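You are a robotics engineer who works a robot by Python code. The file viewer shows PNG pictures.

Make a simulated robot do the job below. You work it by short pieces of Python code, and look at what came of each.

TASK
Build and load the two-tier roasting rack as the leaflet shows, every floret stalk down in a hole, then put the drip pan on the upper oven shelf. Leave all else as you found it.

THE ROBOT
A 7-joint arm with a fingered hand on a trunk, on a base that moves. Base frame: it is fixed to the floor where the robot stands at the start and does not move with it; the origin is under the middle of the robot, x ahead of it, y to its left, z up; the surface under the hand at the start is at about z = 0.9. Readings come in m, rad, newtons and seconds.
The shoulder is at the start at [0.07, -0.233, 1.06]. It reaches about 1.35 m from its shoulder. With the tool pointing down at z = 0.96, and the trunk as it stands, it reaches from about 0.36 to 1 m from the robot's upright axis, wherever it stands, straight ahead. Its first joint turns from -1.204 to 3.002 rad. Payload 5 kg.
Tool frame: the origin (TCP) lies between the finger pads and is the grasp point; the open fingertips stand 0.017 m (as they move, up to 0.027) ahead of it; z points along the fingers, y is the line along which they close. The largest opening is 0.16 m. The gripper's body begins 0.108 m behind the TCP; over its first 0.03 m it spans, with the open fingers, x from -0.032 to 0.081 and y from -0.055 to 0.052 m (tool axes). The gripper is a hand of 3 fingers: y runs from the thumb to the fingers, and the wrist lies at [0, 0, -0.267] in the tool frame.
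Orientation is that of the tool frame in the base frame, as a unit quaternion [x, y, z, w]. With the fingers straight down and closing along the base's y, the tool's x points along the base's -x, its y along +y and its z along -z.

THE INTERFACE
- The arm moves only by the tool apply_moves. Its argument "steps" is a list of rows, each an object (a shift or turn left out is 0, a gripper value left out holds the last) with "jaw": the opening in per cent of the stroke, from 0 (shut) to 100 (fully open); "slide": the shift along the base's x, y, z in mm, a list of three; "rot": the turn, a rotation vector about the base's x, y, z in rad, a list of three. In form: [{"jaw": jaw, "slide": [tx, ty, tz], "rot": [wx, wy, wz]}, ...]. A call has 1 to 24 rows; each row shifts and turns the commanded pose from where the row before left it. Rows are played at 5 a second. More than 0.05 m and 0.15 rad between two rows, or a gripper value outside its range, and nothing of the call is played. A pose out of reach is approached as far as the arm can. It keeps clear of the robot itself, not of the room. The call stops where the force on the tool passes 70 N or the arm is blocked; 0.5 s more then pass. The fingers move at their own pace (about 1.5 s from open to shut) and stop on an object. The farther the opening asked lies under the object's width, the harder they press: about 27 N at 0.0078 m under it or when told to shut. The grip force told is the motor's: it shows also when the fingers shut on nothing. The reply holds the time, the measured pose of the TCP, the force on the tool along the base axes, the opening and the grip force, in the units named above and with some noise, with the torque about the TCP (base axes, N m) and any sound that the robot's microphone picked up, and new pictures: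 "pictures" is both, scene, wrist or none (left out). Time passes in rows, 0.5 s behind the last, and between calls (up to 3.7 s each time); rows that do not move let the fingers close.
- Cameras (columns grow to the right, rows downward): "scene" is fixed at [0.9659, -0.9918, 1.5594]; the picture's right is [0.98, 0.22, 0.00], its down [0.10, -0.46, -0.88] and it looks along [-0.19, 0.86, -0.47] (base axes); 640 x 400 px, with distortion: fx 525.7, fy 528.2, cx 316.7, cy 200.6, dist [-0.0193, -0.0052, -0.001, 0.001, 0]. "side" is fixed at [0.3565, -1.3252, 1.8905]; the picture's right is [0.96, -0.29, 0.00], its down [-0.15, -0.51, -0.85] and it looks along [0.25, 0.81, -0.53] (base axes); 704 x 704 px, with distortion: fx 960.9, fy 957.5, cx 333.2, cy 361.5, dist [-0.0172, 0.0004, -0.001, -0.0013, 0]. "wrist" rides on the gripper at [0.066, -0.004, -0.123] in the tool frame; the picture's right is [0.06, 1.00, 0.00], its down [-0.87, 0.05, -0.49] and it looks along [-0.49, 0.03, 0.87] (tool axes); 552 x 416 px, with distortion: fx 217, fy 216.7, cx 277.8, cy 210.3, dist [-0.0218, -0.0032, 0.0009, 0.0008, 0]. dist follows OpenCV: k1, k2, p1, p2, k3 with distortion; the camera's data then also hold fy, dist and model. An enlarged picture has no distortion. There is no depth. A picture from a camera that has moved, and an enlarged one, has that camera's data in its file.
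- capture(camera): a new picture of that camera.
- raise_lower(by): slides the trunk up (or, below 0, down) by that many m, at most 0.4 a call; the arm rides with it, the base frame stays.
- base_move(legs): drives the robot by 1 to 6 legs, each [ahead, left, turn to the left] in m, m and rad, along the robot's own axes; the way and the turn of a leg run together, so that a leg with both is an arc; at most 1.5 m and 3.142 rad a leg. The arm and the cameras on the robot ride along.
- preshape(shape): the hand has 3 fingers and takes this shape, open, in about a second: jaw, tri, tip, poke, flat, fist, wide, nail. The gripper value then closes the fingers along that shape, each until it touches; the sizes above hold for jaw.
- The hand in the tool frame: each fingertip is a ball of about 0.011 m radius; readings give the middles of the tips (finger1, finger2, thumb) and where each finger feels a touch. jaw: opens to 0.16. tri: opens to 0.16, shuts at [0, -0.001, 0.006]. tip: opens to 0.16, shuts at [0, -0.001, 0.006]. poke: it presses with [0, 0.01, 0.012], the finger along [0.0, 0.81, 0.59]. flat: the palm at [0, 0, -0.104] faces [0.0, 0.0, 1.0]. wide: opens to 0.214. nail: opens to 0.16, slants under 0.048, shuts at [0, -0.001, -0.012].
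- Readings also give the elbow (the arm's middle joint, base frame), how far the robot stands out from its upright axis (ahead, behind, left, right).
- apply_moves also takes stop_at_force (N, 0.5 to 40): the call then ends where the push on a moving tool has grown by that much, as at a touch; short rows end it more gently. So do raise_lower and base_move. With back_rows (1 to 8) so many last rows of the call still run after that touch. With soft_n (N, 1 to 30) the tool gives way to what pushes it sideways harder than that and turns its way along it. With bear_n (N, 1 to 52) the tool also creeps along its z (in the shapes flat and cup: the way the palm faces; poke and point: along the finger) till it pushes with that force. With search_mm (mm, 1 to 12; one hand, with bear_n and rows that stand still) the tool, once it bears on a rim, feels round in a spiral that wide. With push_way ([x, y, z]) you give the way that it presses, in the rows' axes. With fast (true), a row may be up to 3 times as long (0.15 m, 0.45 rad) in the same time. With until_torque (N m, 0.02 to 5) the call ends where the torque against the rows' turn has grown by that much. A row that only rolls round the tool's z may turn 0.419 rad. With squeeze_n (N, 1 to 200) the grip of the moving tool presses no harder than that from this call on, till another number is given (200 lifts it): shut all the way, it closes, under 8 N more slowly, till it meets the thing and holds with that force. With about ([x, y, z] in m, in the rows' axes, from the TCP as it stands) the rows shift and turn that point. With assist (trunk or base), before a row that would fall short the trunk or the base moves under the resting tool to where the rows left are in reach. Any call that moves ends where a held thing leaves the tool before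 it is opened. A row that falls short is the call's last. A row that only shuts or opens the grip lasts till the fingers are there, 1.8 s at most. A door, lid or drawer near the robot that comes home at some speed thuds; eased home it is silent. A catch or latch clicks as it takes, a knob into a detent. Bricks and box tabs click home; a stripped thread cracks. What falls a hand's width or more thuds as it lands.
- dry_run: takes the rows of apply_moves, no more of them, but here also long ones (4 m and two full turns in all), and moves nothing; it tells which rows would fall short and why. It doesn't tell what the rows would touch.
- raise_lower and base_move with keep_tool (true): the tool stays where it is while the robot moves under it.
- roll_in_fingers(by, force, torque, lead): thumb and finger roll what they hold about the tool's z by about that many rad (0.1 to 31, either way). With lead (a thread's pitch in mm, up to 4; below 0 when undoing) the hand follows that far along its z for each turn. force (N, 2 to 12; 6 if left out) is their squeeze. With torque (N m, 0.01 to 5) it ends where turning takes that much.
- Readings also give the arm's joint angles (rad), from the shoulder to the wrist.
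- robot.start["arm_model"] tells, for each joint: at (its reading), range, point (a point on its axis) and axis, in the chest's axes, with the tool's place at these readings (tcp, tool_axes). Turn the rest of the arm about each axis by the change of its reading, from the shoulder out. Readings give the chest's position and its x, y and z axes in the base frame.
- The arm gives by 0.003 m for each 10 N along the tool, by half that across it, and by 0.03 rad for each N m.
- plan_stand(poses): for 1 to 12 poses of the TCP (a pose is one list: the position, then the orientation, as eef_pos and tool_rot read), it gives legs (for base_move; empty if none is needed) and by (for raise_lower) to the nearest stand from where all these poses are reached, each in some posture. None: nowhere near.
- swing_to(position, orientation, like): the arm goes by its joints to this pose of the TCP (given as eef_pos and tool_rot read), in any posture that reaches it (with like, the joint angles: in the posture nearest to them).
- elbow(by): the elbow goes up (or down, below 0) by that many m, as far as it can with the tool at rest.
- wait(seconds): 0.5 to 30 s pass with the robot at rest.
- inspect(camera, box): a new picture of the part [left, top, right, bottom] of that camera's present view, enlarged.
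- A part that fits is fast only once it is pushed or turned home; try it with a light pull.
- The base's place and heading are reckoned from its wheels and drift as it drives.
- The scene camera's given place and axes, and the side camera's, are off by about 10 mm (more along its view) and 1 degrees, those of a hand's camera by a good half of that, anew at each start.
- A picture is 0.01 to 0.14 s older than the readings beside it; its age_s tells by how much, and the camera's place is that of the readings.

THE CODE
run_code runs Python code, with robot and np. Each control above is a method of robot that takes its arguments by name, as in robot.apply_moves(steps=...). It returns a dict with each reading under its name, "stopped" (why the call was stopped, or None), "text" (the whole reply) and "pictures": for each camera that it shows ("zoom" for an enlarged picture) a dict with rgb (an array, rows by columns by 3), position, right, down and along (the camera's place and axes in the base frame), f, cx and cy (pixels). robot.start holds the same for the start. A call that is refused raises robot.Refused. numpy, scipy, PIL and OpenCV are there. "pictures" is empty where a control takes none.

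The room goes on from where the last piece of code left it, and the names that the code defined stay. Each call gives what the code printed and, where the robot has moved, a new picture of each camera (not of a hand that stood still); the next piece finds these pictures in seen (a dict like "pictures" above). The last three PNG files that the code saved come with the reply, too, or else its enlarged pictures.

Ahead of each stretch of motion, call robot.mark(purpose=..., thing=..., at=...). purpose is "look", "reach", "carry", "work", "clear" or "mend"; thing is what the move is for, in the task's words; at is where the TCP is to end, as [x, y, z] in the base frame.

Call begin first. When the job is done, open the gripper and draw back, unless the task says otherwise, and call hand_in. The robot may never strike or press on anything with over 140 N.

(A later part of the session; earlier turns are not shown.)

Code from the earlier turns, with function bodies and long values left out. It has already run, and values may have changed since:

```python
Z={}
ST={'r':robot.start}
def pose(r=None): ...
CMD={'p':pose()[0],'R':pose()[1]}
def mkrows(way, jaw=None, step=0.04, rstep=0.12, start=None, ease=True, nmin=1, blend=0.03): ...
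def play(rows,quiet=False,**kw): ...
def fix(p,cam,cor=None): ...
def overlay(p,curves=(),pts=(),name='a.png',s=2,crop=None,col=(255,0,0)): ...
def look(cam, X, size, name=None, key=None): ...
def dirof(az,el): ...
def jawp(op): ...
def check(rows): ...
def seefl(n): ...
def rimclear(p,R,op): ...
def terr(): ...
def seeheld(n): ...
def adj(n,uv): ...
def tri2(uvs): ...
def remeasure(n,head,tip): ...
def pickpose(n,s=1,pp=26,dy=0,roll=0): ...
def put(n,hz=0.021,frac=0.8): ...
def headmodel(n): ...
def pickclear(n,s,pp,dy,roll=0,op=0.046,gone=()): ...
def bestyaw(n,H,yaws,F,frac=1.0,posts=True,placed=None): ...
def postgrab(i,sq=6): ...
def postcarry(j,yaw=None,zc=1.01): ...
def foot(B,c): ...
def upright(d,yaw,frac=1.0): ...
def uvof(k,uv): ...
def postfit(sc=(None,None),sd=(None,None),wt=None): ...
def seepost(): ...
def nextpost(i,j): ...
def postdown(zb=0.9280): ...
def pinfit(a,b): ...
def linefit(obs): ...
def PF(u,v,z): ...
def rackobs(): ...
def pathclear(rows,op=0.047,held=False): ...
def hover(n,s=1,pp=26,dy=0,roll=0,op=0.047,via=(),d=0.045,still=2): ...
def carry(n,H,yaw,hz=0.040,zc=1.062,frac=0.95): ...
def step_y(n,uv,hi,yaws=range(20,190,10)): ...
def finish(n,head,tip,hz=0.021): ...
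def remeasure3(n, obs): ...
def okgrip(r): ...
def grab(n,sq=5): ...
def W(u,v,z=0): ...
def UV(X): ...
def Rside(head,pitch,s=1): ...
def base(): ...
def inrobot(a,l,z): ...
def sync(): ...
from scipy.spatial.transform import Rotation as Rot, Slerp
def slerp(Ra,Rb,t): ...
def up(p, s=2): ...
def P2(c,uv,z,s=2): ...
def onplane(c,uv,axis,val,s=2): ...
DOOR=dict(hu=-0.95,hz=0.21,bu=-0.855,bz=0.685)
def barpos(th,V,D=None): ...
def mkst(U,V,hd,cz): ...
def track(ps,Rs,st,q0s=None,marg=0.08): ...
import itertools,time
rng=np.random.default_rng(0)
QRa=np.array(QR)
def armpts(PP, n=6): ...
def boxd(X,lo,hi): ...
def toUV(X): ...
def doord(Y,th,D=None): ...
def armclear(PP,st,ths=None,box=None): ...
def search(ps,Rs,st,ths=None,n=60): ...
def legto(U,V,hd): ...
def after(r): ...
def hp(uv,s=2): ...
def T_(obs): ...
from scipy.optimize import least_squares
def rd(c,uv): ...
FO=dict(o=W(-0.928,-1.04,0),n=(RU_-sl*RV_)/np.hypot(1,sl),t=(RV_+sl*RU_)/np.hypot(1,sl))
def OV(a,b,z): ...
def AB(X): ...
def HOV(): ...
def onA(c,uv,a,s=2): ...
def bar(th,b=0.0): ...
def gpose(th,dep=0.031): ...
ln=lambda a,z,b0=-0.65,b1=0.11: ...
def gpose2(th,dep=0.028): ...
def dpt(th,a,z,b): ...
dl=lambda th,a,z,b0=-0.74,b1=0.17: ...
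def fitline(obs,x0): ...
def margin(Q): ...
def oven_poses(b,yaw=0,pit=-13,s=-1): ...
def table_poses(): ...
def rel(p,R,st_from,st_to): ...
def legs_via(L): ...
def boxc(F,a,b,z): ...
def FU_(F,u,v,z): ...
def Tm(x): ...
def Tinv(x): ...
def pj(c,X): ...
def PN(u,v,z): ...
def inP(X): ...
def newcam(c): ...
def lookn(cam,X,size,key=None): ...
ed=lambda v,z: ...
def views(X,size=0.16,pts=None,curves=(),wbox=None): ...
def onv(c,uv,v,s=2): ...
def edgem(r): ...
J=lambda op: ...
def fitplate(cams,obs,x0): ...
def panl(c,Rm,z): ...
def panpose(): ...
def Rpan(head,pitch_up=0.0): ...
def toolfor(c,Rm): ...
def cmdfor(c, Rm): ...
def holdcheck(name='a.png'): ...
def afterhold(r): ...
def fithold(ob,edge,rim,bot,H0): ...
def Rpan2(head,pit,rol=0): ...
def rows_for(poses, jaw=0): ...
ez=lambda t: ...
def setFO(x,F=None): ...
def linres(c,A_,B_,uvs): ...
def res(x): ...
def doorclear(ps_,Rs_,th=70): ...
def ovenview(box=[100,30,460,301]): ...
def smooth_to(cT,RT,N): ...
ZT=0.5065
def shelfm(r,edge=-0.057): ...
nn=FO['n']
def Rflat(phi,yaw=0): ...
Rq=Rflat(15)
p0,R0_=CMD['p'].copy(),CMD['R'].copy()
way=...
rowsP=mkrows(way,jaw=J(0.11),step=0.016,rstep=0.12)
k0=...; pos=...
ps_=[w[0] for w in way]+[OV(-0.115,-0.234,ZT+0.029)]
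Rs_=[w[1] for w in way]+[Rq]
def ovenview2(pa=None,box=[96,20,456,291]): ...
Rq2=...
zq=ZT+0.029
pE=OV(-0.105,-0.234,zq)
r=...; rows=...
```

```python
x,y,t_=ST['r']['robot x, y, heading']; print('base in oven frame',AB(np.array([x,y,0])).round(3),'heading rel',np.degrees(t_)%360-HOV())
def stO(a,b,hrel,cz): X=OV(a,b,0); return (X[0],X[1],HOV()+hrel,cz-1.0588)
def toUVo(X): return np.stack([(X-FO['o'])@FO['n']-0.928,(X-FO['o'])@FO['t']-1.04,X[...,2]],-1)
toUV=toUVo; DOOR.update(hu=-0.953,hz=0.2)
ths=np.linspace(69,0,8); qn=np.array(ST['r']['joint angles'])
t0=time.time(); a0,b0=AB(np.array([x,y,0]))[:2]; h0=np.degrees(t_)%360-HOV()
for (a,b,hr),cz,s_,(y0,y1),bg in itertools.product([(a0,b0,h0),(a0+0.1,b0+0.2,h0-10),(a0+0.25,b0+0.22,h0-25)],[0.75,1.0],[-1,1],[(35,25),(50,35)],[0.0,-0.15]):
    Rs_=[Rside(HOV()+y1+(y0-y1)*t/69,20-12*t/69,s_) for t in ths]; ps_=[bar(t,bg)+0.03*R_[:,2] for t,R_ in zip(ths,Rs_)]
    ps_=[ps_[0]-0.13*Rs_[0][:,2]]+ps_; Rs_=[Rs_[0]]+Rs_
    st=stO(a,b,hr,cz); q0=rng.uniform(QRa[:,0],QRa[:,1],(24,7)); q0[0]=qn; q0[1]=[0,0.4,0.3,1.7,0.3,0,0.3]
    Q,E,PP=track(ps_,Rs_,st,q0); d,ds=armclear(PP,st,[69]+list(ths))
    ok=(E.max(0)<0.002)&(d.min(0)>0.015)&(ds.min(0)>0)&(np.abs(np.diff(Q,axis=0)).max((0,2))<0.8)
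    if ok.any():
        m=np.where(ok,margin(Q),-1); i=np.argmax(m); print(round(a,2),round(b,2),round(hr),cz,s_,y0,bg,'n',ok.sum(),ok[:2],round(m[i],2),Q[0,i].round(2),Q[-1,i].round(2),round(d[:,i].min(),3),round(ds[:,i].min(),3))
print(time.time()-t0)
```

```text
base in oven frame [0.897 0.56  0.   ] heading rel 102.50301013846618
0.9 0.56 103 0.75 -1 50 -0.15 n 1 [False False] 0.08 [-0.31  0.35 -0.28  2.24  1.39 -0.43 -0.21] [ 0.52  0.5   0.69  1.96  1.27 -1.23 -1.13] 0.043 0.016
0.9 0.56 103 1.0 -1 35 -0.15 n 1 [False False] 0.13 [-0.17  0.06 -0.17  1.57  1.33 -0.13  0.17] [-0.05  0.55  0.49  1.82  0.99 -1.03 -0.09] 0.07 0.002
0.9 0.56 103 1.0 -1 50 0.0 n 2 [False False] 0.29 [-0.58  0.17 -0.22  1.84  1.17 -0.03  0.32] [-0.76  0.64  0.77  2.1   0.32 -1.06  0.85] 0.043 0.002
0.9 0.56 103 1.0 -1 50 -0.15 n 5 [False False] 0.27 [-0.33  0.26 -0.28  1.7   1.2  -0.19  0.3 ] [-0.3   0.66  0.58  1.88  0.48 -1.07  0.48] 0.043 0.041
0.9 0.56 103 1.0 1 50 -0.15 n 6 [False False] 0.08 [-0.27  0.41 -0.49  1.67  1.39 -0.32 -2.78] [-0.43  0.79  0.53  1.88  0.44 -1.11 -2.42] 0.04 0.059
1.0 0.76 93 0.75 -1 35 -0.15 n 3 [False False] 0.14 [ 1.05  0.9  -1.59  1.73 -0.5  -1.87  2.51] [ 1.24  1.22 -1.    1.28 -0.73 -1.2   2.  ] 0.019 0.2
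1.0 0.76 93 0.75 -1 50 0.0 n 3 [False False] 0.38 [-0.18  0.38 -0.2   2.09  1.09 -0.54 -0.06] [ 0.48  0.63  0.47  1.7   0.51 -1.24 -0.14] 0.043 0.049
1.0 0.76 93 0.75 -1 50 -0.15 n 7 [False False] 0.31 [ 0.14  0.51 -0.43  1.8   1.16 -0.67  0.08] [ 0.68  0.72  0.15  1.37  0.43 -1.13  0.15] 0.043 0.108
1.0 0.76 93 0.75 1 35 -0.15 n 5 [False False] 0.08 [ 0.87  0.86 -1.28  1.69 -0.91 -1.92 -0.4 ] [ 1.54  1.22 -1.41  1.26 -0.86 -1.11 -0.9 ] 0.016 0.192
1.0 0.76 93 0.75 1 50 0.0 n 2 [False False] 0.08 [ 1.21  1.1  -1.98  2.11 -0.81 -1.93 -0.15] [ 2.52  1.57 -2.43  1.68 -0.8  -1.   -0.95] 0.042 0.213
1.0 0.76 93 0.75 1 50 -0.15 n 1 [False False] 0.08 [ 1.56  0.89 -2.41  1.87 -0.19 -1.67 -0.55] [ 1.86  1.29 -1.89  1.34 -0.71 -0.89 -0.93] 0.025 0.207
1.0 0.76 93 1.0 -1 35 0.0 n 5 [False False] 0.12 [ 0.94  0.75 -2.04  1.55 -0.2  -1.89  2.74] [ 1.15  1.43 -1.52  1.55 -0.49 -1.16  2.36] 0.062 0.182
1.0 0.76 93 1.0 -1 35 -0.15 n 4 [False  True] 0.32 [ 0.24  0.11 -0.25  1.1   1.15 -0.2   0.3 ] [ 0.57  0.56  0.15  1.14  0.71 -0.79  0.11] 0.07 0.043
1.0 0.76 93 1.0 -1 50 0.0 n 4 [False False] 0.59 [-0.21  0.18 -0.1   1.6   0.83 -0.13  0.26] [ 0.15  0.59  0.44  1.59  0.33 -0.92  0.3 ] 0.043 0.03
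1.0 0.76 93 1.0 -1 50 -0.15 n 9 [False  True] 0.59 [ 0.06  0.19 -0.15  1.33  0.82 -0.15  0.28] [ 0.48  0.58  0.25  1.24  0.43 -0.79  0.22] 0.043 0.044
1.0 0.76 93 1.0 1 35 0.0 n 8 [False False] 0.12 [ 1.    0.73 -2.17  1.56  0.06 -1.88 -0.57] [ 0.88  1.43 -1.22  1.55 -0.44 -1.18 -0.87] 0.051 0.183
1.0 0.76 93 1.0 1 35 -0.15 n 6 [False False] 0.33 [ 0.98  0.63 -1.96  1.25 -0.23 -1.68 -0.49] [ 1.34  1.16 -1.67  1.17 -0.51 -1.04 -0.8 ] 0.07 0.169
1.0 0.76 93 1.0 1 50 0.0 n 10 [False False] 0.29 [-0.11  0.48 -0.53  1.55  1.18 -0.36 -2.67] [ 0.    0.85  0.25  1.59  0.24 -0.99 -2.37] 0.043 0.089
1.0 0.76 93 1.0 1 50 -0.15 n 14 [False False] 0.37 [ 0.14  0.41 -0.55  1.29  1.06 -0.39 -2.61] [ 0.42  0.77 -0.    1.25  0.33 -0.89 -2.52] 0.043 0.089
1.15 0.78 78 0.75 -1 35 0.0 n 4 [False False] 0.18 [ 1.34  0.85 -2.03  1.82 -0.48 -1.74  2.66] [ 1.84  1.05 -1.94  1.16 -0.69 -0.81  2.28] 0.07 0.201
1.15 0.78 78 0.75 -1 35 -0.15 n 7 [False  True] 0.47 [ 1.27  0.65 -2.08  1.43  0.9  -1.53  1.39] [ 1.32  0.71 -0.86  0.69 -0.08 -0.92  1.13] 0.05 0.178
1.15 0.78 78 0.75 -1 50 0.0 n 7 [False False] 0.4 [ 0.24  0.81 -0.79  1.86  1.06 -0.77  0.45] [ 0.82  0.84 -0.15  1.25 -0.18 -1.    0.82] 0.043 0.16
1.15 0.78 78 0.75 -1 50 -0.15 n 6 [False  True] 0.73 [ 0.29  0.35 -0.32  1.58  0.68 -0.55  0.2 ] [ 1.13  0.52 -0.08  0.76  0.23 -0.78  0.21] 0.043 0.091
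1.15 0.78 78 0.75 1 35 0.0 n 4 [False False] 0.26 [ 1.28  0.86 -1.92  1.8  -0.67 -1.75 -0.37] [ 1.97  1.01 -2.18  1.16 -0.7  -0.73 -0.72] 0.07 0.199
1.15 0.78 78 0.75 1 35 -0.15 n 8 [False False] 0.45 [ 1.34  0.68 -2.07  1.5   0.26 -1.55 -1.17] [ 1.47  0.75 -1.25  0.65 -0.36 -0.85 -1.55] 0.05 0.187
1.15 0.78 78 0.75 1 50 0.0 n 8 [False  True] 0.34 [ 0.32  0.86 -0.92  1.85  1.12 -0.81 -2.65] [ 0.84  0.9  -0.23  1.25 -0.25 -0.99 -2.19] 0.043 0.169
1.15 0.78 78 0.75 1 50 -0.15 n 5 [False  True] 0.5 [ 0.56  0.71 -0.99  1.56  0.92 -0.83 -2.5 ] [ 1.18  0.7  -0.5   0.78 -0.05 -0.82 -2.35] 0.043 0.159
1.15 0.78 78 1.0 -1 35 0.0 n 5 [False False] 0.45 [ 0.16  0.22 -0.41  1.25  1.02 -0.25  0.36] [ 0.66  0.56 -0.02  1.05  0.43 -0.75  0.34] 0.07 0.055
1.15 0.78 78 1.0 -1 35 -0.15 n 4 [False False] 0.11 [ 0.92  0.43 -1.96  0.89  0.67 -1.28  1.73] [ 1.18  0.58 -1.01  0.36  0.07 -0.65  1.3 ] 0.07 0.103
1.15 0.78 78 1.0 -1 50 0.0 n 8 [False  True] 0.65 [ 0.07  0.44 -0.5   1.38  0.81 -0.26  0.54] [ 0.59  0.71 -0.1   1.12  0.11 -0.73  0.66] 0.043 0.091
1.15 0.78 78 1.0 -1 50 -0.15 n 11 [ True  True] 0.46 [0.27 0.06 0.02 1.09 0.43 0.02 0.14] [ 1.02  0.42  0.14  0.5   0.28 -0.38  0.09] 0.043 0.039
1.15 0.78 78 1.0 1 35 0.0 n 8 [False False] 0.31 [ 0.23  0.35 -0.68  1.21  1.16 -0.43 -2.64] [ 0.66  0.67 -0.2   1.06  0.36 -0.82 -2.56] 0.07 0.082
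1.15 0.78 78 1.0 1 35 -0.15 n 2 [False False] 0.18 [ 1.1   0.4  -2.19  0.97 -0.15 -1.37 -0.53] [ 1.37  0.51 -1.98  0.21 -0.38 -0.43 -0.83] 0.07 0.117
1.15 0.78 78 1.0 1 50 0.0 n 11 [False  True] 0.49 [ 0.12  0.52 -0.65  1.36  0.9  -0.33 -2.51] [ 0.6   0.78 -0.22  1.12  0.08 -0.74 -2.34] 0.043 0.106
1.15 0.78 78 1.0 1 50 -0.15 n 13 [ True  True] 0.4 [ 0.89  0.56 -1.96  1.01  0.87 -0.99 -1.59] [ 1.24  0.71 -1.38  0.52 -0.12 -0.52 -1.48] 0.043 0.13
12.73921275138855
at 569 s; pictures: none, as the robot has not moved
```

```python
def cpose(th,bg,y0,y1,p0=7,p1=15):
    R=Rside(HOV()+y1+(y0-y1)*th/69,p1+(p0-p1)*th/69,-1); return bar(th,bg)-0.004*R[:,2],R
p0,R0_=CMD['p'].copy(),CMD['R'].copy()
for bg,y0,y1,pp0 in [(-0.15,50,35,8),(-0.25,45,35,8),(-0.25,50,40,8),(-0.1,55,45,8)]:
    pg,Rg=cpose(69,bg,y0,y1,pp0); pre=pg-0.10*Rg[:,2]+0.02*nn
    way=[(OV(0.12,-0.234,0.545),R0_),(OV(0.36,bg-0.03,0.55),slerp(R0_,Rg,0.6)),(OV(0.555,bg+0.05,0.47),Rside(HOV()+y0+8,12,-1)),(OV(0.56,bg+0.08,0.33),Rside(HOV()+y0+5,10,-1)),(pre,Rg),(pg,Rg)]+[cpose(t,bg,y0,y1,pp0) for t in (55,40,25,12,0)]
    rows=[]; pa,Ra=p0,R0_
    for pb,Rb in way:
        for k in (0.5,1.0):
            pm=pa+(pb-pa)*k; Rm=slerp(Ra,Rb,k); pl=pa+(pb-pa)*(k-0.5); Rl=slerp(Ra,Rb,k-0.5)
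            rows.append({'jaw':J(0.05),'slide':list(map(float,(pm-pl)*1000)),'rot':list(map(float,Rot.from_matrix(Rm@Rl.T).as_rotvec()))})
        pa,Ra=pb,Rb
    print((bg,y0,y1),robot.dry_run(steps=rows)['text'].split('\n')[0])
    x,y,t_=ST['r']['robot x, y, heading']; stn=(x,y,np.degrees(t_),ST['r']['chest position'][2]-1.0588)
    Q,E,PP=track([w[0] for w in way],[w[1] for w in way],stn,marg=0.1); d,ds=armclear(PP,stn,[69]*6+[55,40,25,12,0]); print(E.T.round(3),d.T.round(3),ds.T.round(3)); print(Q[[2,4,5,8,10],0].round(2))
```

```text
(-0.15, 50, 35) every row is in reach
[[0. 0. 0. 0. 0. 0. 0. 0. 0. 0. 0.]] [[0.176 0.132 0.189 0.159 0.134 0.058 0.085 0.114 0.141 0.162 0.126]] [[ 0.074 -0.054 -0.075 -0.075 -0.075 -0.075 -0.075 -0.05   0.007  0.039  0.067]]
[[-0.34 -0.3   0.25  2.16  0.49 -0.29 -0.26]
 [-0.32 -0.28  0.32  1.77  0.54  0.11 -0.04]
 [-0.19 -0.15  0.4   1.63  0.5   0.05  0.03]
 [-0.06  0.01  0.59  2.08  0.6  -0.64 -0.23]
 [ 0.04  0.26  0.79  1.96  0.48 -0.87 -0.13]]
(-0.25, 45, 35) every row is in reach
[[0. 0. 0. 0. 0. 0. 0. 0. 0. 0. 0.]] [[0.176 0.138 0.202 0.174 0.153 0.071 0.095 0.12  0.145 0.164 0.126]] [[ 0.074 -0.009 -0.075 -0.075 -0.075 -0.042 -0.039 -0.004  0.025  0.055  0.081]]
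[[-0.1  -0.3   0.27  1.99  0.61 -0.27 -0.36]
 [-0.09 -0.28  0.36  1.6   0.63  0.12 -0.1 ]
 [ 0.02 -0.15  0.44  1.44  0.58  0.07 -0.03]
 [ 0.15  0.02  0.57  1.89  0.66 -0.56 -0.34]
 [ 0.25  0.25  0.75  1.78  0.54 -0.77 -0.28]]
(-0.25, 50, 40) every row is in reach
[[0. 0. 0. 0. 0. 0. 0. 0. 0. 0. 0.]] [[0.176 0.132 0.189 0.159 0.134 0.058 0.083 0.108 0.133 0.153 0.115]] [[ 0.074 -0.012 -0.075 -0.075 -0.075 -0.05  -0.048 -0.007  0.023  0.053  0.08 ]]
[[-0.13 -0.3   0.32  2.02  0.47 -0.32 -0.32]
 [-0.13 -0.28  0.4   1.64  0.5   0.1  -0.11]
 [-0.01 -0.14  0.47  1.48  0.45  0.06 -0.04]
 [ 0.11  0.03  0.61  1.92  0.52 -0.61 -0.26]
 [ 0.2   0.27  0.79  1.8   0.36 -0.81 -0.16]]
(-0.1, 55, 45) every row is in reach
[[0. 0. 0. 0. 0. 0. 0. 0. 0. 0. 0.]] [[0.176 0.126 0.175 0.144 0.112 0.046 0.07  0.095 0.12  0.14  0.103]] [[ 0.074 -0.075 -0.075 -0.075 -0.075 -0.06  -0.05  -0.02   0.015  0.05   0.078]]
[[-0.48 -0.26  0.23  2.23  0.4  -0.29 -0.16]
 [-0.45 -0.26  0.31  1.84  0.45  0.12  0.02]
 [-0.32 -0.14  0.39  1.71  0.41  0.05  0.08]
 [-0.28  0.08  0.62  2.17  0.37 -0.69  0.06]
 [-0.28  0.36  0.89  2.04  0.02 -0.87  0.44]]
at 569 s; pictures: scene, wrist, side
```

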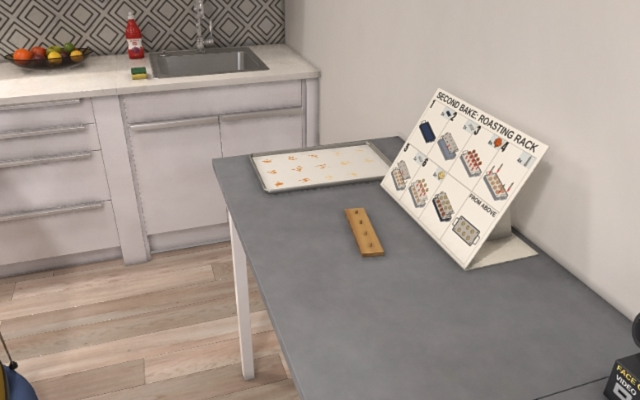

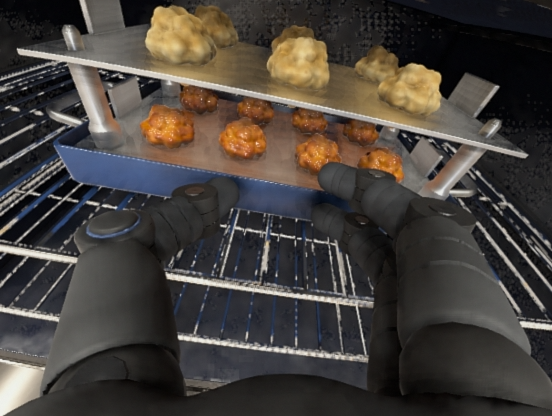

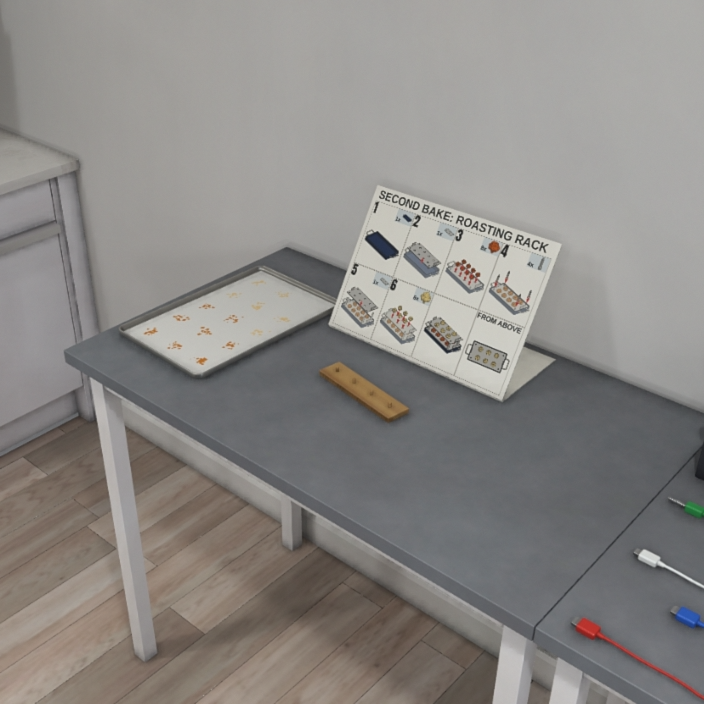

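```python
robot.mark(purpose='clear',thing='drip pan',at=list(map(float,OV(0.14,-0.245,0.56))))
rows=mkrows([(OV(-0.03,-0.234,0.541),R0_),(OV(0.14,-0.245,0.56),Rflat(10,5))],jaw=J(0.05),step=0.03); assert check(rows)
r=play(rows+[{'jaw':J(0.05)}])
Z['fin']=fix(robot.inspect(camera='wrist',box=[130,10,430,190])['pictures']['zoom'],'wrist'); up(Z['fin']).save('a.png')
Z['finL']=fix(robot.inspect(camera='wrist',box=[160,30,290,128])['pictures']['zoom'],'wrist'); up(Z['finL']).save('b.png')
Z['finR']=fix(robot.inspect(camera='wrist',box=[270,30,400,128])['pictures']['zoom'],'wrist'); up(Z['finR']).save('c.png')
```

```text
t 571.5 p [-1.4999  0.0469  0.5629] err mm [0.8 0.8 2.9] rot [-0.11 -0.18 -0.14] F [0.1, -1.8, 0.6] M [0.03, -0.01, 0.0] open 0.05 grip 0.1 stop None
    joint angles: [0.686, -0.11, 1.052, 1.538, 0.738, 0.084, 0.941] | joints allow a turn about the tool's z of: [2.967, -4.363]
at 572 s; pictures: scene, wrist, side, a.png, b.png, c.png
```

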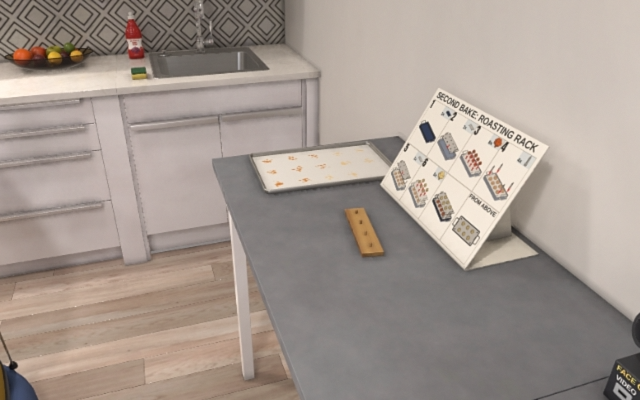

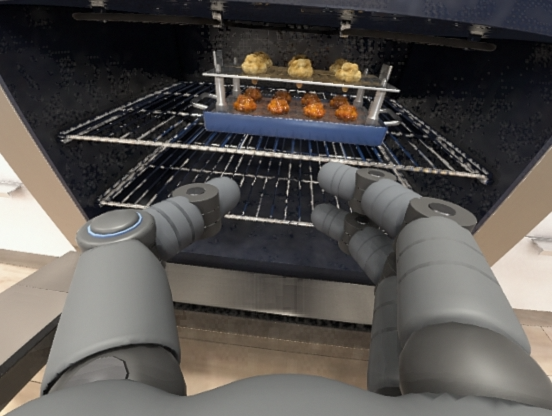

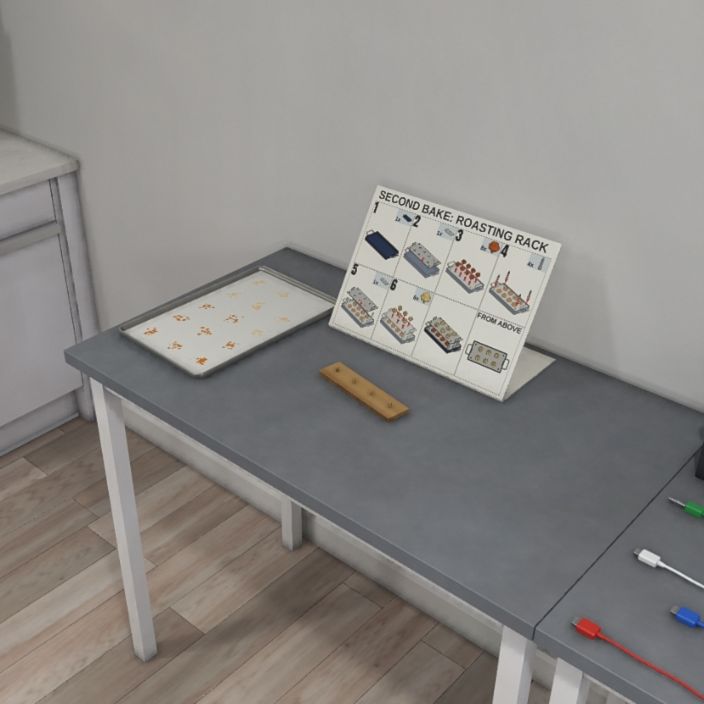

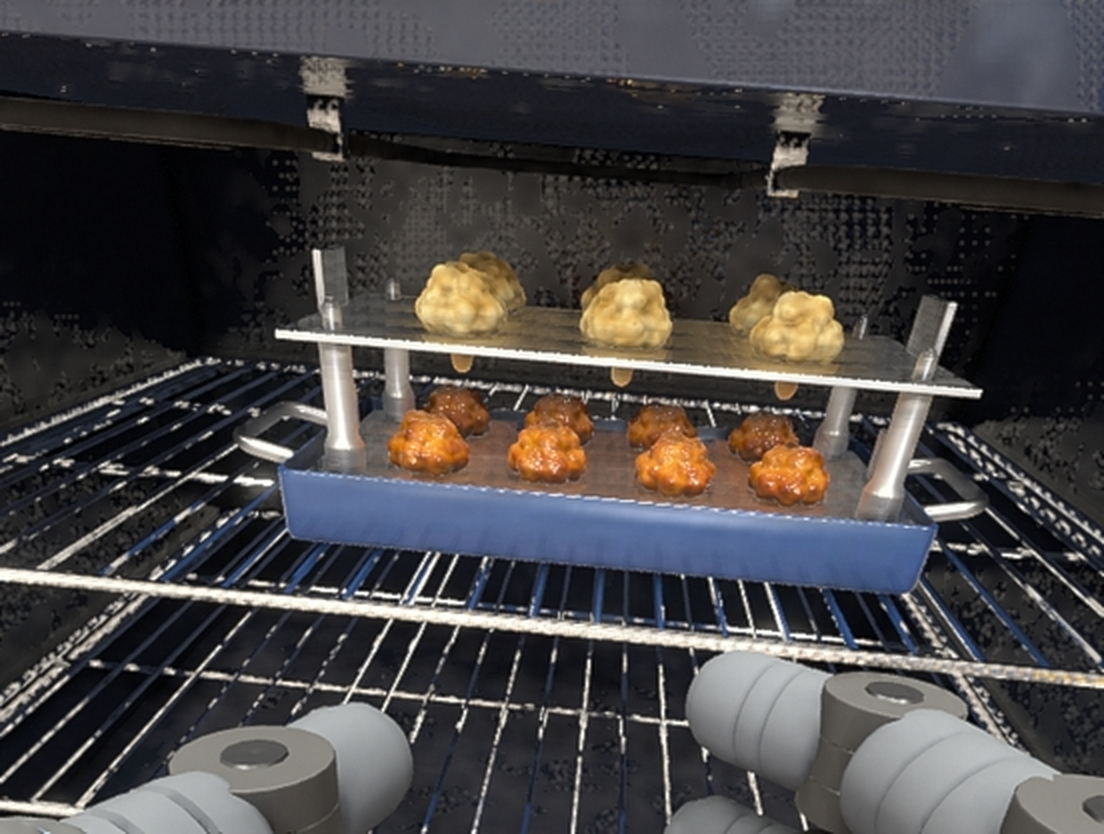

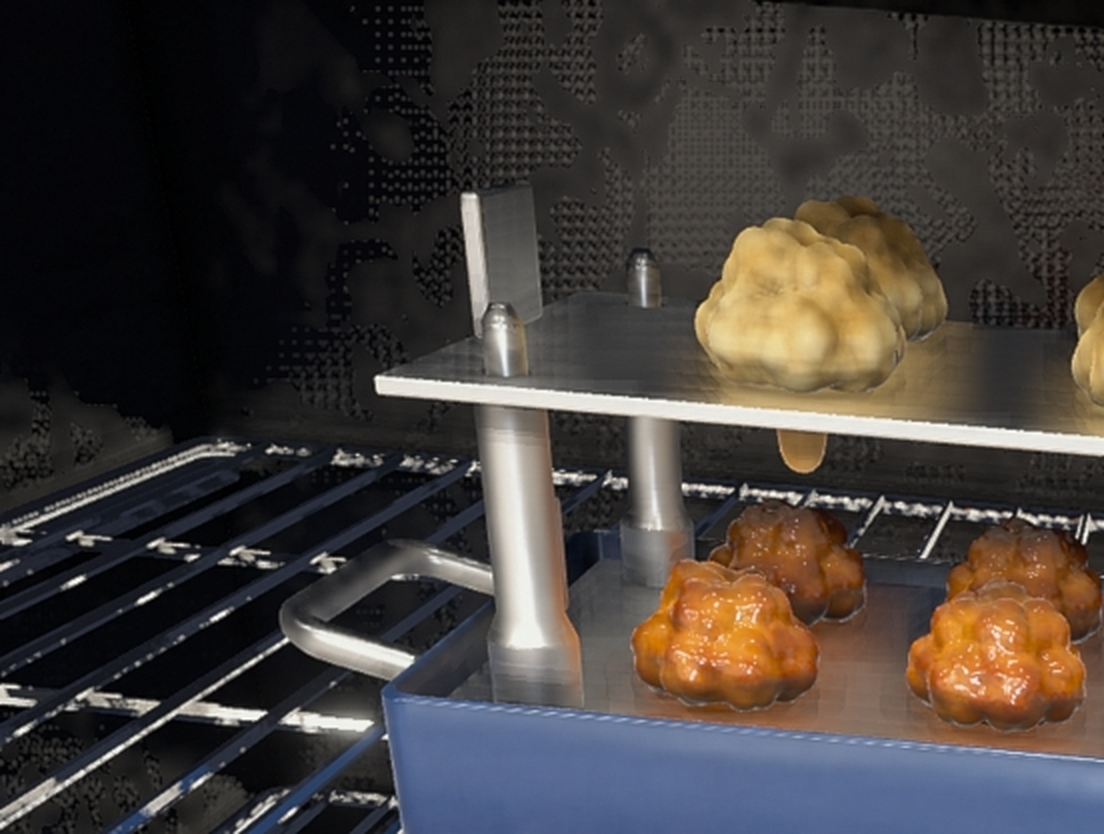

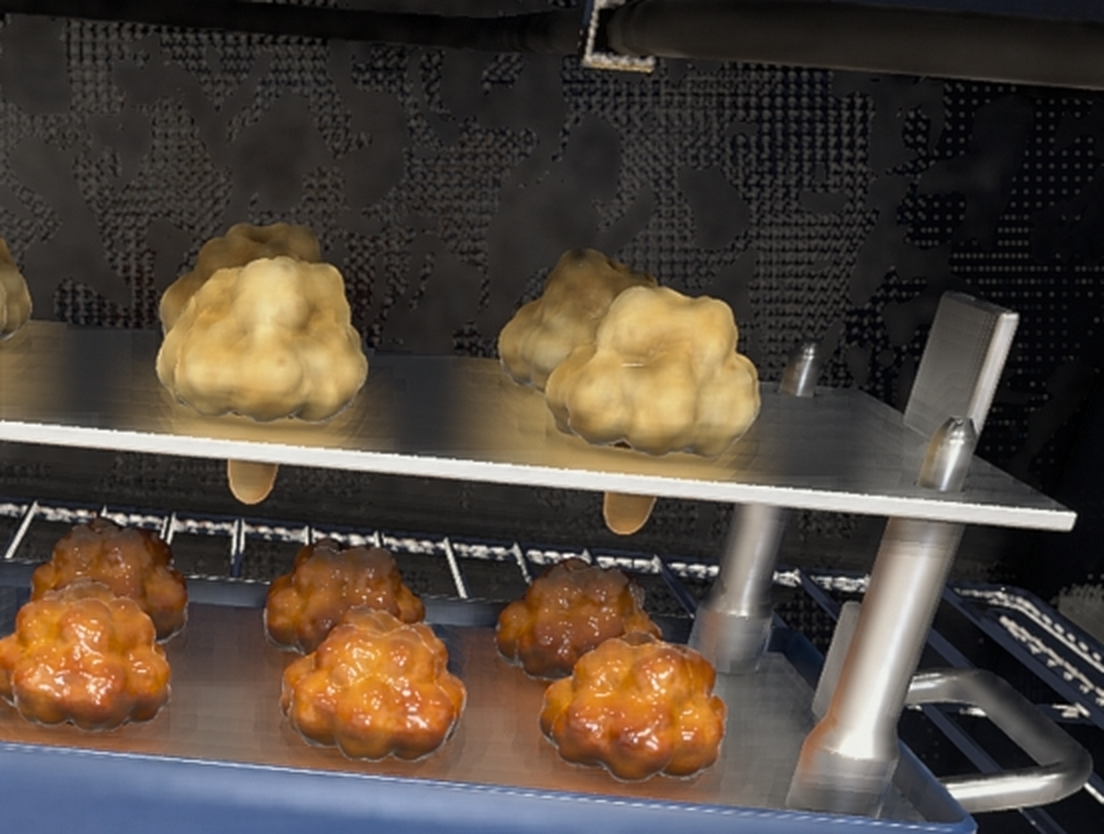

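```python
bg,y0,y1=-0.28,50,38
pg,Rg=cpose(69,bg,y0,y1,8); pre=pg-0.10*Rg[:,2]+0.025*nn
robot.mark(purpose='reach',thing='oven door handle',at=list(map(float,pg)))
Rn=CMD['R'].copy()
way=[(OV(0.36,bg-0.02,0.57),slerp(Rn,Rg,0.6)),(OV(0.555,bg+0.03,0.50),Rside(HOV()+y0+8,12,-1)),(OV(0.565,bg+0.07,0.34),Rside(HOV()+y0+5,10,-1)),(pre,Rg)]
rows=mkrows(way,jaw=J(0.05),step=0.035,rstep=0.13); ok=check(rows); print(len(rows),ok,AB(pre).round(3))
if ok:
    r=play(rows+[{'jaw':J(0.05)}][:24-len(rows)]); print(AB(r['elbow']).round(3))
    cw=fix(robot.capture(camera='wrist')['pictures']['wrist'],'wrist'); Z['d1']=cw
    dl2=lambda th,a,z: np.array([dpt(th,a,z,b) for b in np.linspace(-0.66,-0.18,30)])
    overlay(cw,curves=[dl2(69,0.063,0.653),dl2(69,0,0.711),dl2(69,-0.04,0.711)],name='a.png',s=2)
```

```text
23 True [ 0.521 -0.201  0.295]
t 576.5 p [-1.2689 -0.2608  0.2962] err mm [ 2.  -0.3  1.5] rot [-0.27  0.37 -0.01] F [0.3, 0.9, 0.1] M [0.01, 0.01, 0.03] open 0.0499 grip 0.0 stop None
    joint angles: [-0.131, -0.124, 0.197, 1.599, 0.712, 0.026, 0.016] | joints allow a turn about the tool's z of: [0.0, -3.316]
[0.736 0.493 0.441]
at 576 s; pictures: scene, wrist, side, a.png
```

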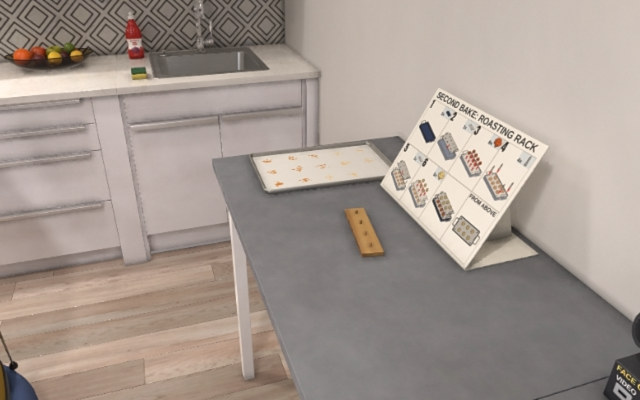

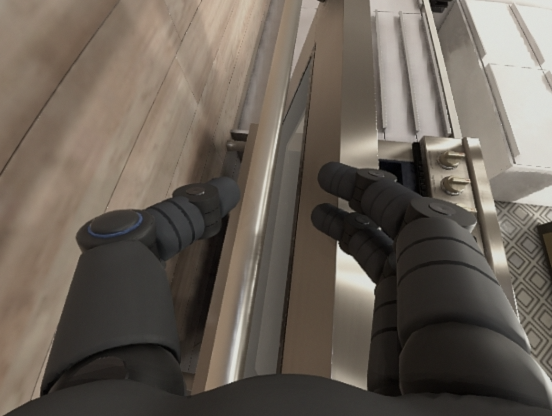

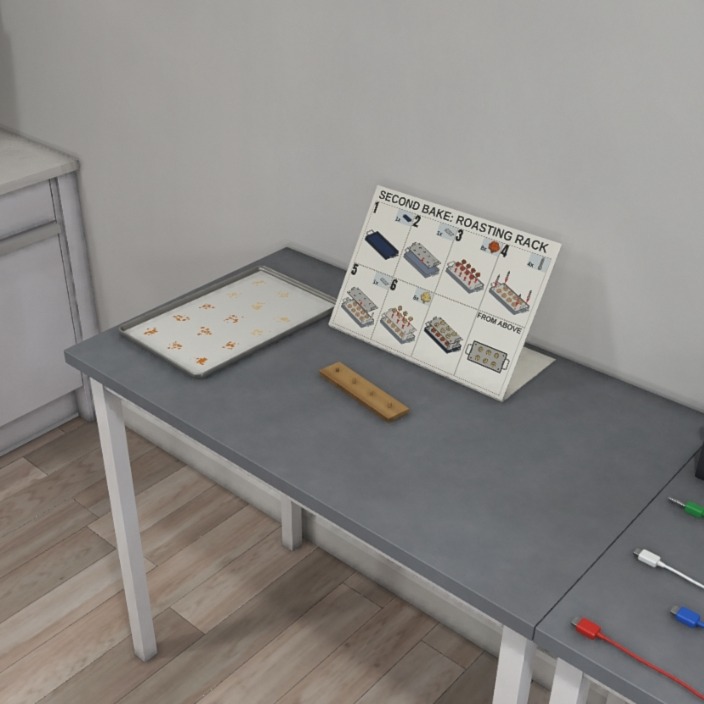

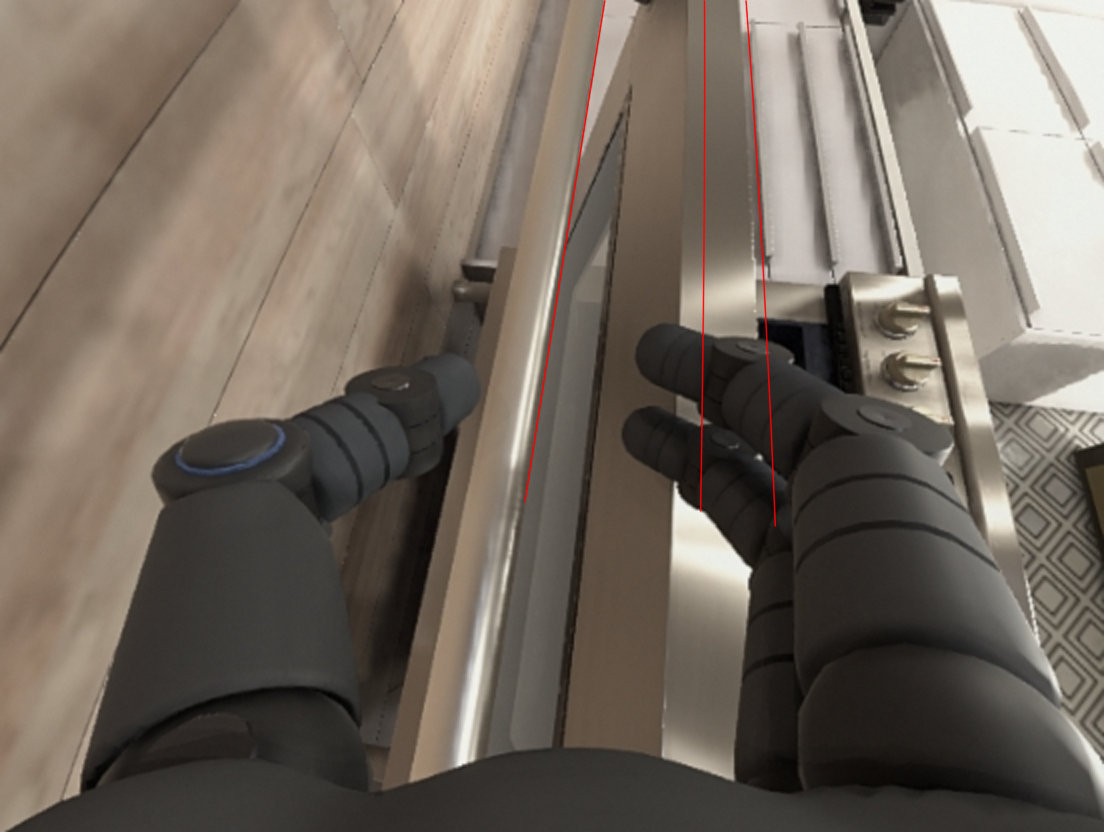

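```python
cw=Z['d1']; FO2=dict(FO)
def ldist(c,uv,P0):
    e=rd(c,uv); n=np.cross(e,FO['t']); n/=np.linalg.norm(n); n*=np.sign(n[2]); return (np.array(c['position'])-P0)@n
def res(x):
    th,da,dz=x; o=[]; off=da*FO['n']+np.array([0,0,dz])
    for uv,sg in [((570,5),-1),((603,5),1),((513,300),-1),((558,300),1),((428,760),-1),((487,760),1)]: o.append(ldist(cw,uv,dpt(th,0.063,0.653,-0.28)+off)-sg*0.0135)
    for uv in [(688,5),(680,300),(662,740)]: o.append(ldist(cw,uv,dpt(th,0,0.711,-0.28)+off))
    for uv in [(743,5),(757,300)]: o.append(ldist(cw,uv,dpt(th,-0.04,0.711,-0.28)+off))
    return np.r_[np.array(o)*1000,dz*1000]
s=least_squares(res,[70,0,0],x_scale=[1,1e-2,1e-2]); print(s.x.round(4),s.fun.round(1)); TH0,DA=s.x[:2]
print('bar',AB(dpt(TH0,0.063,0.653,-0.28)+DA*nn).round(4))
def handpts(op):
    k=(op-0.0455)/2
    fj=np.array([[0.035,-0.105,0.014],[0.063+0.6*k,-0.055,0.014],[0.054+0.85*k,-0.016,0.013],[0.033+k,0.006,0.012]]); tj=np.array([[-0.035,-0.1,0.016],[-0.062-0.6*k,-0.055,0.016],[-0.041-0.9*k,-0.021,0.014],[-0.035-k,0.005,0.012]])
    L=[]
    for xs,Jn in (((0.015,-0.015),fj),((0,),tj)):
        for x_ in xs:
            for i in range(3):
                for t in np.linspace(0,1,5): v=Jn[i]*(1-t)+Jn[i+1]*t; L.append([x_,v[0],v[1],v[2]])
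    L+=[[0,0,-0.13,0.035],[0,0.025,-0.13,0.035],[0,-0.025,-0.13,0.035],[0.066,-0.004,-0.123,0.022],[-0.042,0,-0.135,0.02],[0,0,-0.2,0.035],[0,0,-0.267,0.05]]
    L=np.array(L); return L[:,:3],L[:,3]
def hclear(p,R,op,th):
    P_,r_=handpts(op); X=p+P_@R.T-DA*nn; Y=toUVo(X); dd=doord(Y,th,dict(hu=-0.953,hz=0.2))-r_
    A_=np.array([AB(x) for x in X]); kn=boxd(A_,(-0.1,-0.8,0.765),(0.058,0.2,0.84))-r_
    return round(dd.min(),4),int(dd.argmin()),round(kn.min(),3)
for pt in (8,4,0):
    for op in (0.042,0.024):
        Rg=Rside(HOV()+50,pt,-1); print(pt,op,hclear(bar(TH0,bg)+DA*nn-0.003*Rg[:,2],Rg,op,TH0))
for th in (55,40,20,0):
    pq,Rq_=cpose(th,bg,50,38,4,13); print(th,hclear(pq+DA*nn,Rq_,0.024,th),hclear(pq+DA*nn,Rq_,0.045,th))
```

```text
[70.49    0.0089  0.0006] [-1.6 -1.3  1.5  0.1  3.6  0.2 -2.4 -2.1 -2.4  3.4  1.9  0.6]
bar [ 0.4402 -0.28    0.2683]
8 0.042 (np.float64(-0.0128), 19, np.float64(0.563))
8 0.024 (np.float64(-0.0076), 19, np.float64(0.569))
4 0.042 (np.float64(-0.0084), 19, np.float64(0.565))
4 0.024 (np.float64(-0.0033), 19, np.float64(0.571))
0 0.042 (np.float64(-0.0038), 19, np.float64(0.568))
0 0.024 (np.float64(0.0013), 19, np.float64(0.574))
55 (np.float64(0.0084), 24, np.float64(0.46)) (np.float64(0.0007), 24, np.float64(0.453))
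40 (np.float64(0.016), 24, np.float64(0.344)) (np.float64(0.0097), 24, np.float64(0.337))
20 (np.float64(0.0271), 29, np.float64(0.183)) (np.float64(0.0222), 29, np.float64(0.176))
0 (np.float64(0.0333), 29, np.float64(0.04)) (np.float64(0.0314), 29, np.float64(0.034))
at 576 s; pictures: none, as the robot has not moved
```

```python
DA=0.006
def cp2(th):
    R=Rside(HOV()+38+12*th/70.5,13-15*th/70.5,-1); return bar(th,bg)+DA*nn-0.002*R[:,2],R
pg,Rg=cp2(70.5); dz=np.array([0,0,-0.003])
way=[(pg-0.045*Rg[:,2]+0.012*nn+dz,Rg),(pg+dz,Rg)]
rows=mkrows(way,jaw=J(0.042),step=0.014,rstep=0.06); ok=check(rows)
print(ok,check(mkrows(way+[cp2(t) for t in (60,50,40,30,20,10,0)],jaw=J(0.042),step=0.045)))
if ok:
    r=play(rows+[{'jaw':J(0.042)}]); print(r['fingertips'])
    cw=fix(robot.capture(camera='wrist')['pictures']['wrist'],'wrist'); p,R=pose()
    overlay(cw,curves=[np.array([bar(70.5,b)+DA*nn for b in np.linspace(-0.5,-0.2,20)])],pts=[p+R@np.array(t) for t in r['fingertips']],name='a.png',s=2)
```

```text
True True
t 579.0 p [-1.377  -0.2288  0.2671] err mm [ 2.  -0.1  1.9] rot [ 0.1   0.52 -0.37] F [1.7, -1.2, -6.1] M [0.08, 0.42, -0.09] open 0.0412 grip 0.0 stop None
    touch: [-, [-0.018, 0.0722, -0.0491], -] | joint angles: [0.026, -0.01, 0.274, 1.257, 0.684, 0.29, 0.169] | joints allow a turn about the tool's z of: [1.047, -3.665]
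[[0.015, 0.031, 0.0058], [-0.0149, 0.0299, 0.0057], [-0.0003, -0.0331, 0.0063]]
at 579 s; pictures: scene, wrist, side, a.png
```

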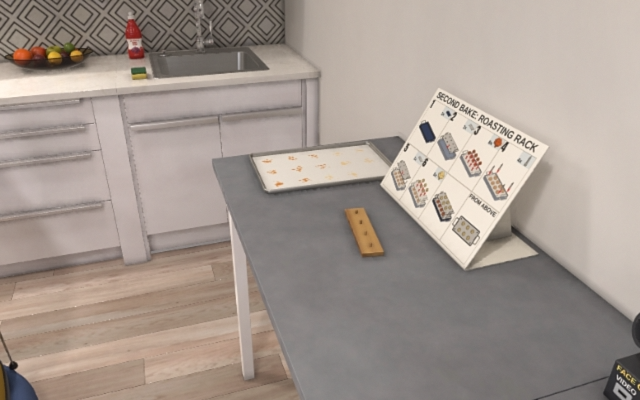

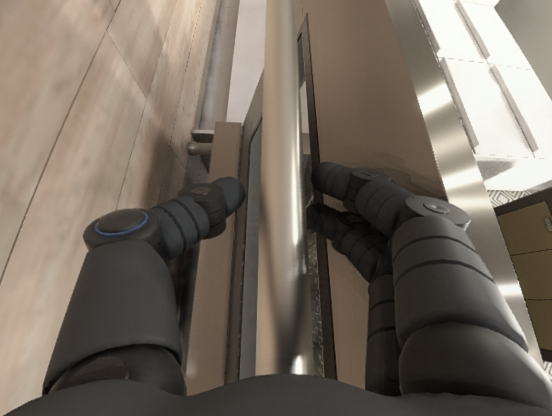

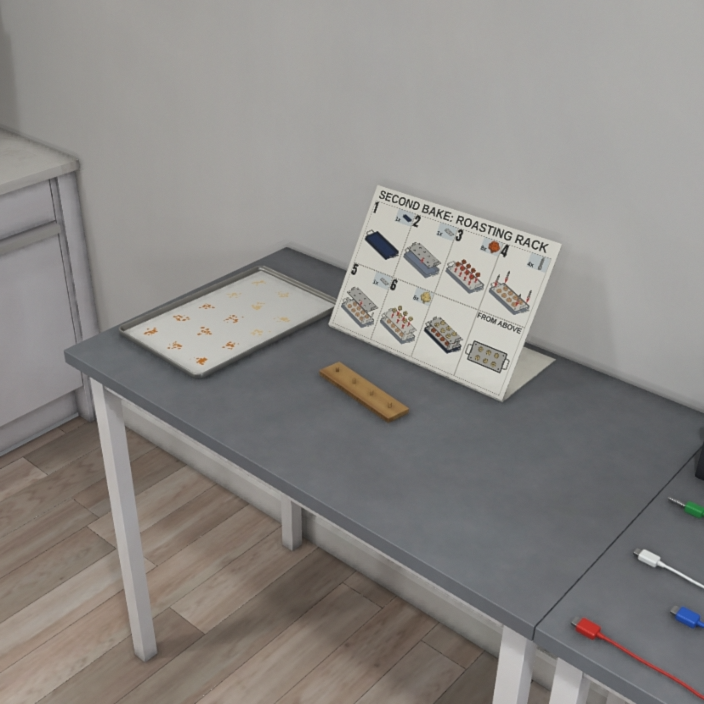

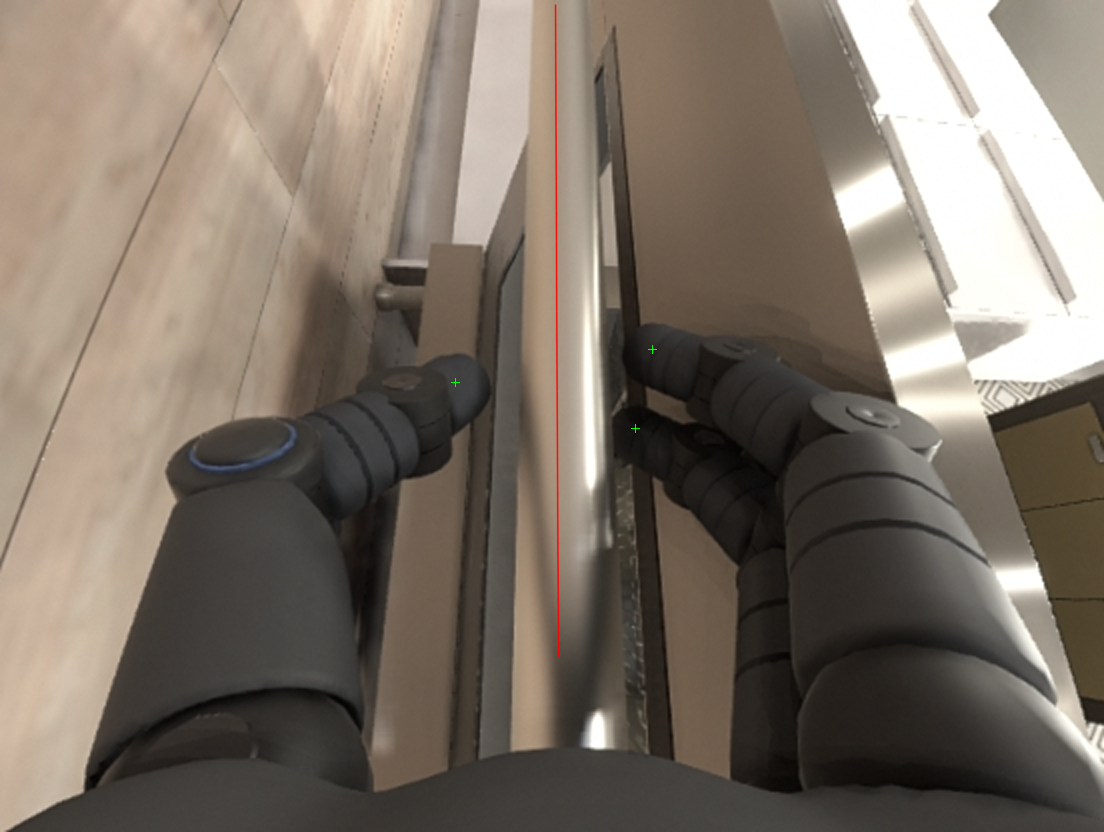

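```python
r=play([{'jaw':J(0.03),'slide':[0,0,1.5]},{'jaw':0,'slide':[0,0,1.5]},{'jaw':0}],squeeze_n=12); print(r['fingertips'])
robot.mark(purpose='work',thing='oven door: shut it',at=list(map(float,cp2(0)[0])))
rows=mkrows([cp2(t) for t in (65,59,53,47,41,35)],jaw=0,step=0.02); assert check(rows)
r=play(rows); print(r['fingertips']); f=np.array(r['wrist_force']); print('F a,b,z',f@FO['n'],f@FO['t'],f[2],AB(r['elbow']).round(2))
```

```text
t 580.8 p [-1.3788 -0.2277  0.2695] err mm [0.2 1.  1.3] rot [ 0.04 -0.16 -0.14] F [-1.4, 0.1, -0.8] M [0.03, 0.04, -0.03] open 0.0162 grip 5.1 stop None
    touch: [[0.0149, 0.014, 0.0061], [-0.0081, 0.0082, -0.0028], [0.0042, -0.0119, 0.0019]] | joint angles: [0.024, -0.007, 0.272, 1.269, 0.677, 0.267, 0.164] | joints allow a turn about the tool's z of: [1.047, -3.665]
[[0.0147, 0.023, 0.0055], [-0.015, 0.0075, 0.0054], [0.0006, -0.0213, 0.0053]]
t 584.4 p [-1.4421 -0.1198  0.524 ] err mm [-0.3  1.6  3.2] rot [-0.02  0.24  0.23] F [-2.7, 4.9, -9.8] M [0.02, 0.05, -0.03] open 0.0132 grip 12.6 stop None
    touch: [[0.0175, 0.0119, 0.0054], -, [0.0023, -0.0146, -0.0023]] | joint angles: [0.016, 0.098, 0.372, 1.812, 0.684, -0.367, -0.113] | joints allow a turn about the tool's z of: [1.571, -3.316]
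[[0.0147, 0.0191, 0.0059], [-0.0156, 0.0019, 0.0033], [0.0006, -0.0213, 0.0053]]
F a,b,z -5.592927169718632 0.13844014671737515 -9.8 [0.63 0.38 0.44]
at 584 s; pictures: scene, wrist, side
```

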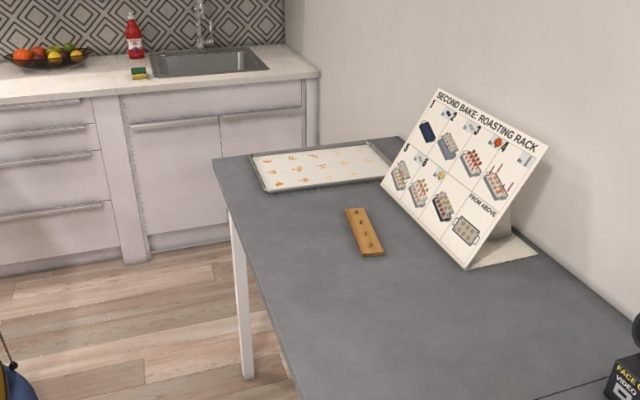

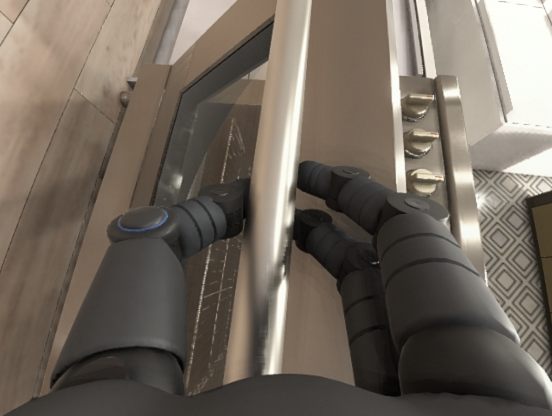

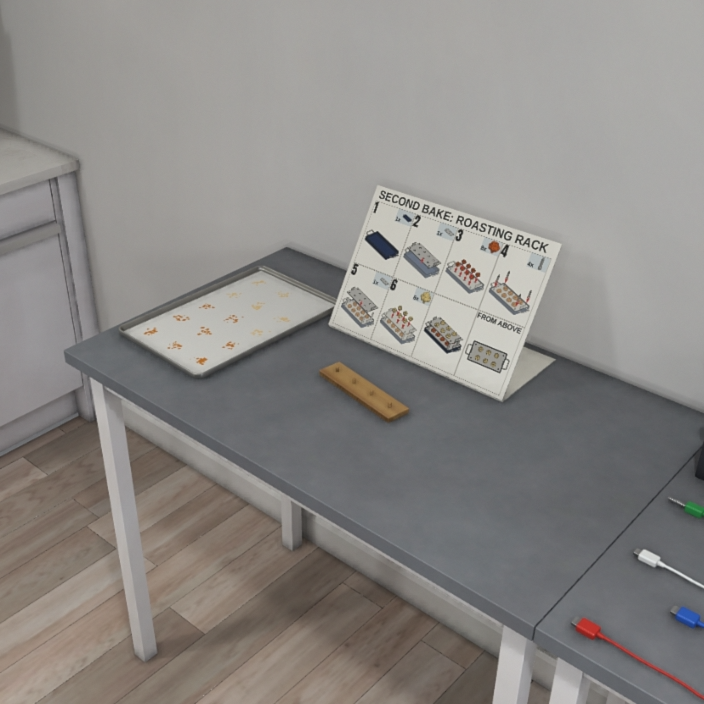

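```python
DA=0.003
def cp3(th):
    p_,R_=cp2(th); return p_+np.array([0,0,-0.002]),R_
rows=mkrows([cp3(t) for t in (30,24,18,12,6)],jaw=0,step=0.018); assert check(rows)
r=play(rows); print(r['fingertips']); f=np.array(r['wrist_force']); print('F a,b,z',f@FO['n'],f@FO['t'],f[2],AB(r['elbow']).round(2))
cw=fix(robot.capture(camera='wrist')['pictures']['wrist'],'wrist'); p,R=pose()
overlay(cw,curves=[np.array([bar(6,b)+DA*nn for b in np.linspace(-0.6,-0.2,20)]),dl2(6,0,0.711),ln(0,0.737,-0.7,-0.2)],pts=[p+R@np.array(t) for t in r['fingertips']],name='a.png',s=2)
```

```text
t 588.4 p [-1.5423  0.0513  0.642 ] err mm [0.4 0.1 2.3] rot [ 0.    0.41 -0.03] F [-0.6, 0.2, -13.9] M [0.1, 0.26, -0.02] open 0.0126 grip 12.1 stop None
    touch: [[0.0188, 0.0078, 0.0002], -, [0.0008, -0.0209, -0.0195]] | joint angles: [0.122, 0.323, 0.59, 1.798, 0.569, -0.73, -0.096] | joints allow a turn about the tool's z of: [4.887, -4.712]
[[0.0146, 0.0153, 0.0036], [-0.0156, 0.0019, 0.0033], [0.0001, -0.0179, 0.0035]]
F a,b,z -0.47520341831917384 -0.41735082510733346 -13.9 [0.51 0.31 0.48]
at 588 s; pictures: scene, wrist, side, a.png
```

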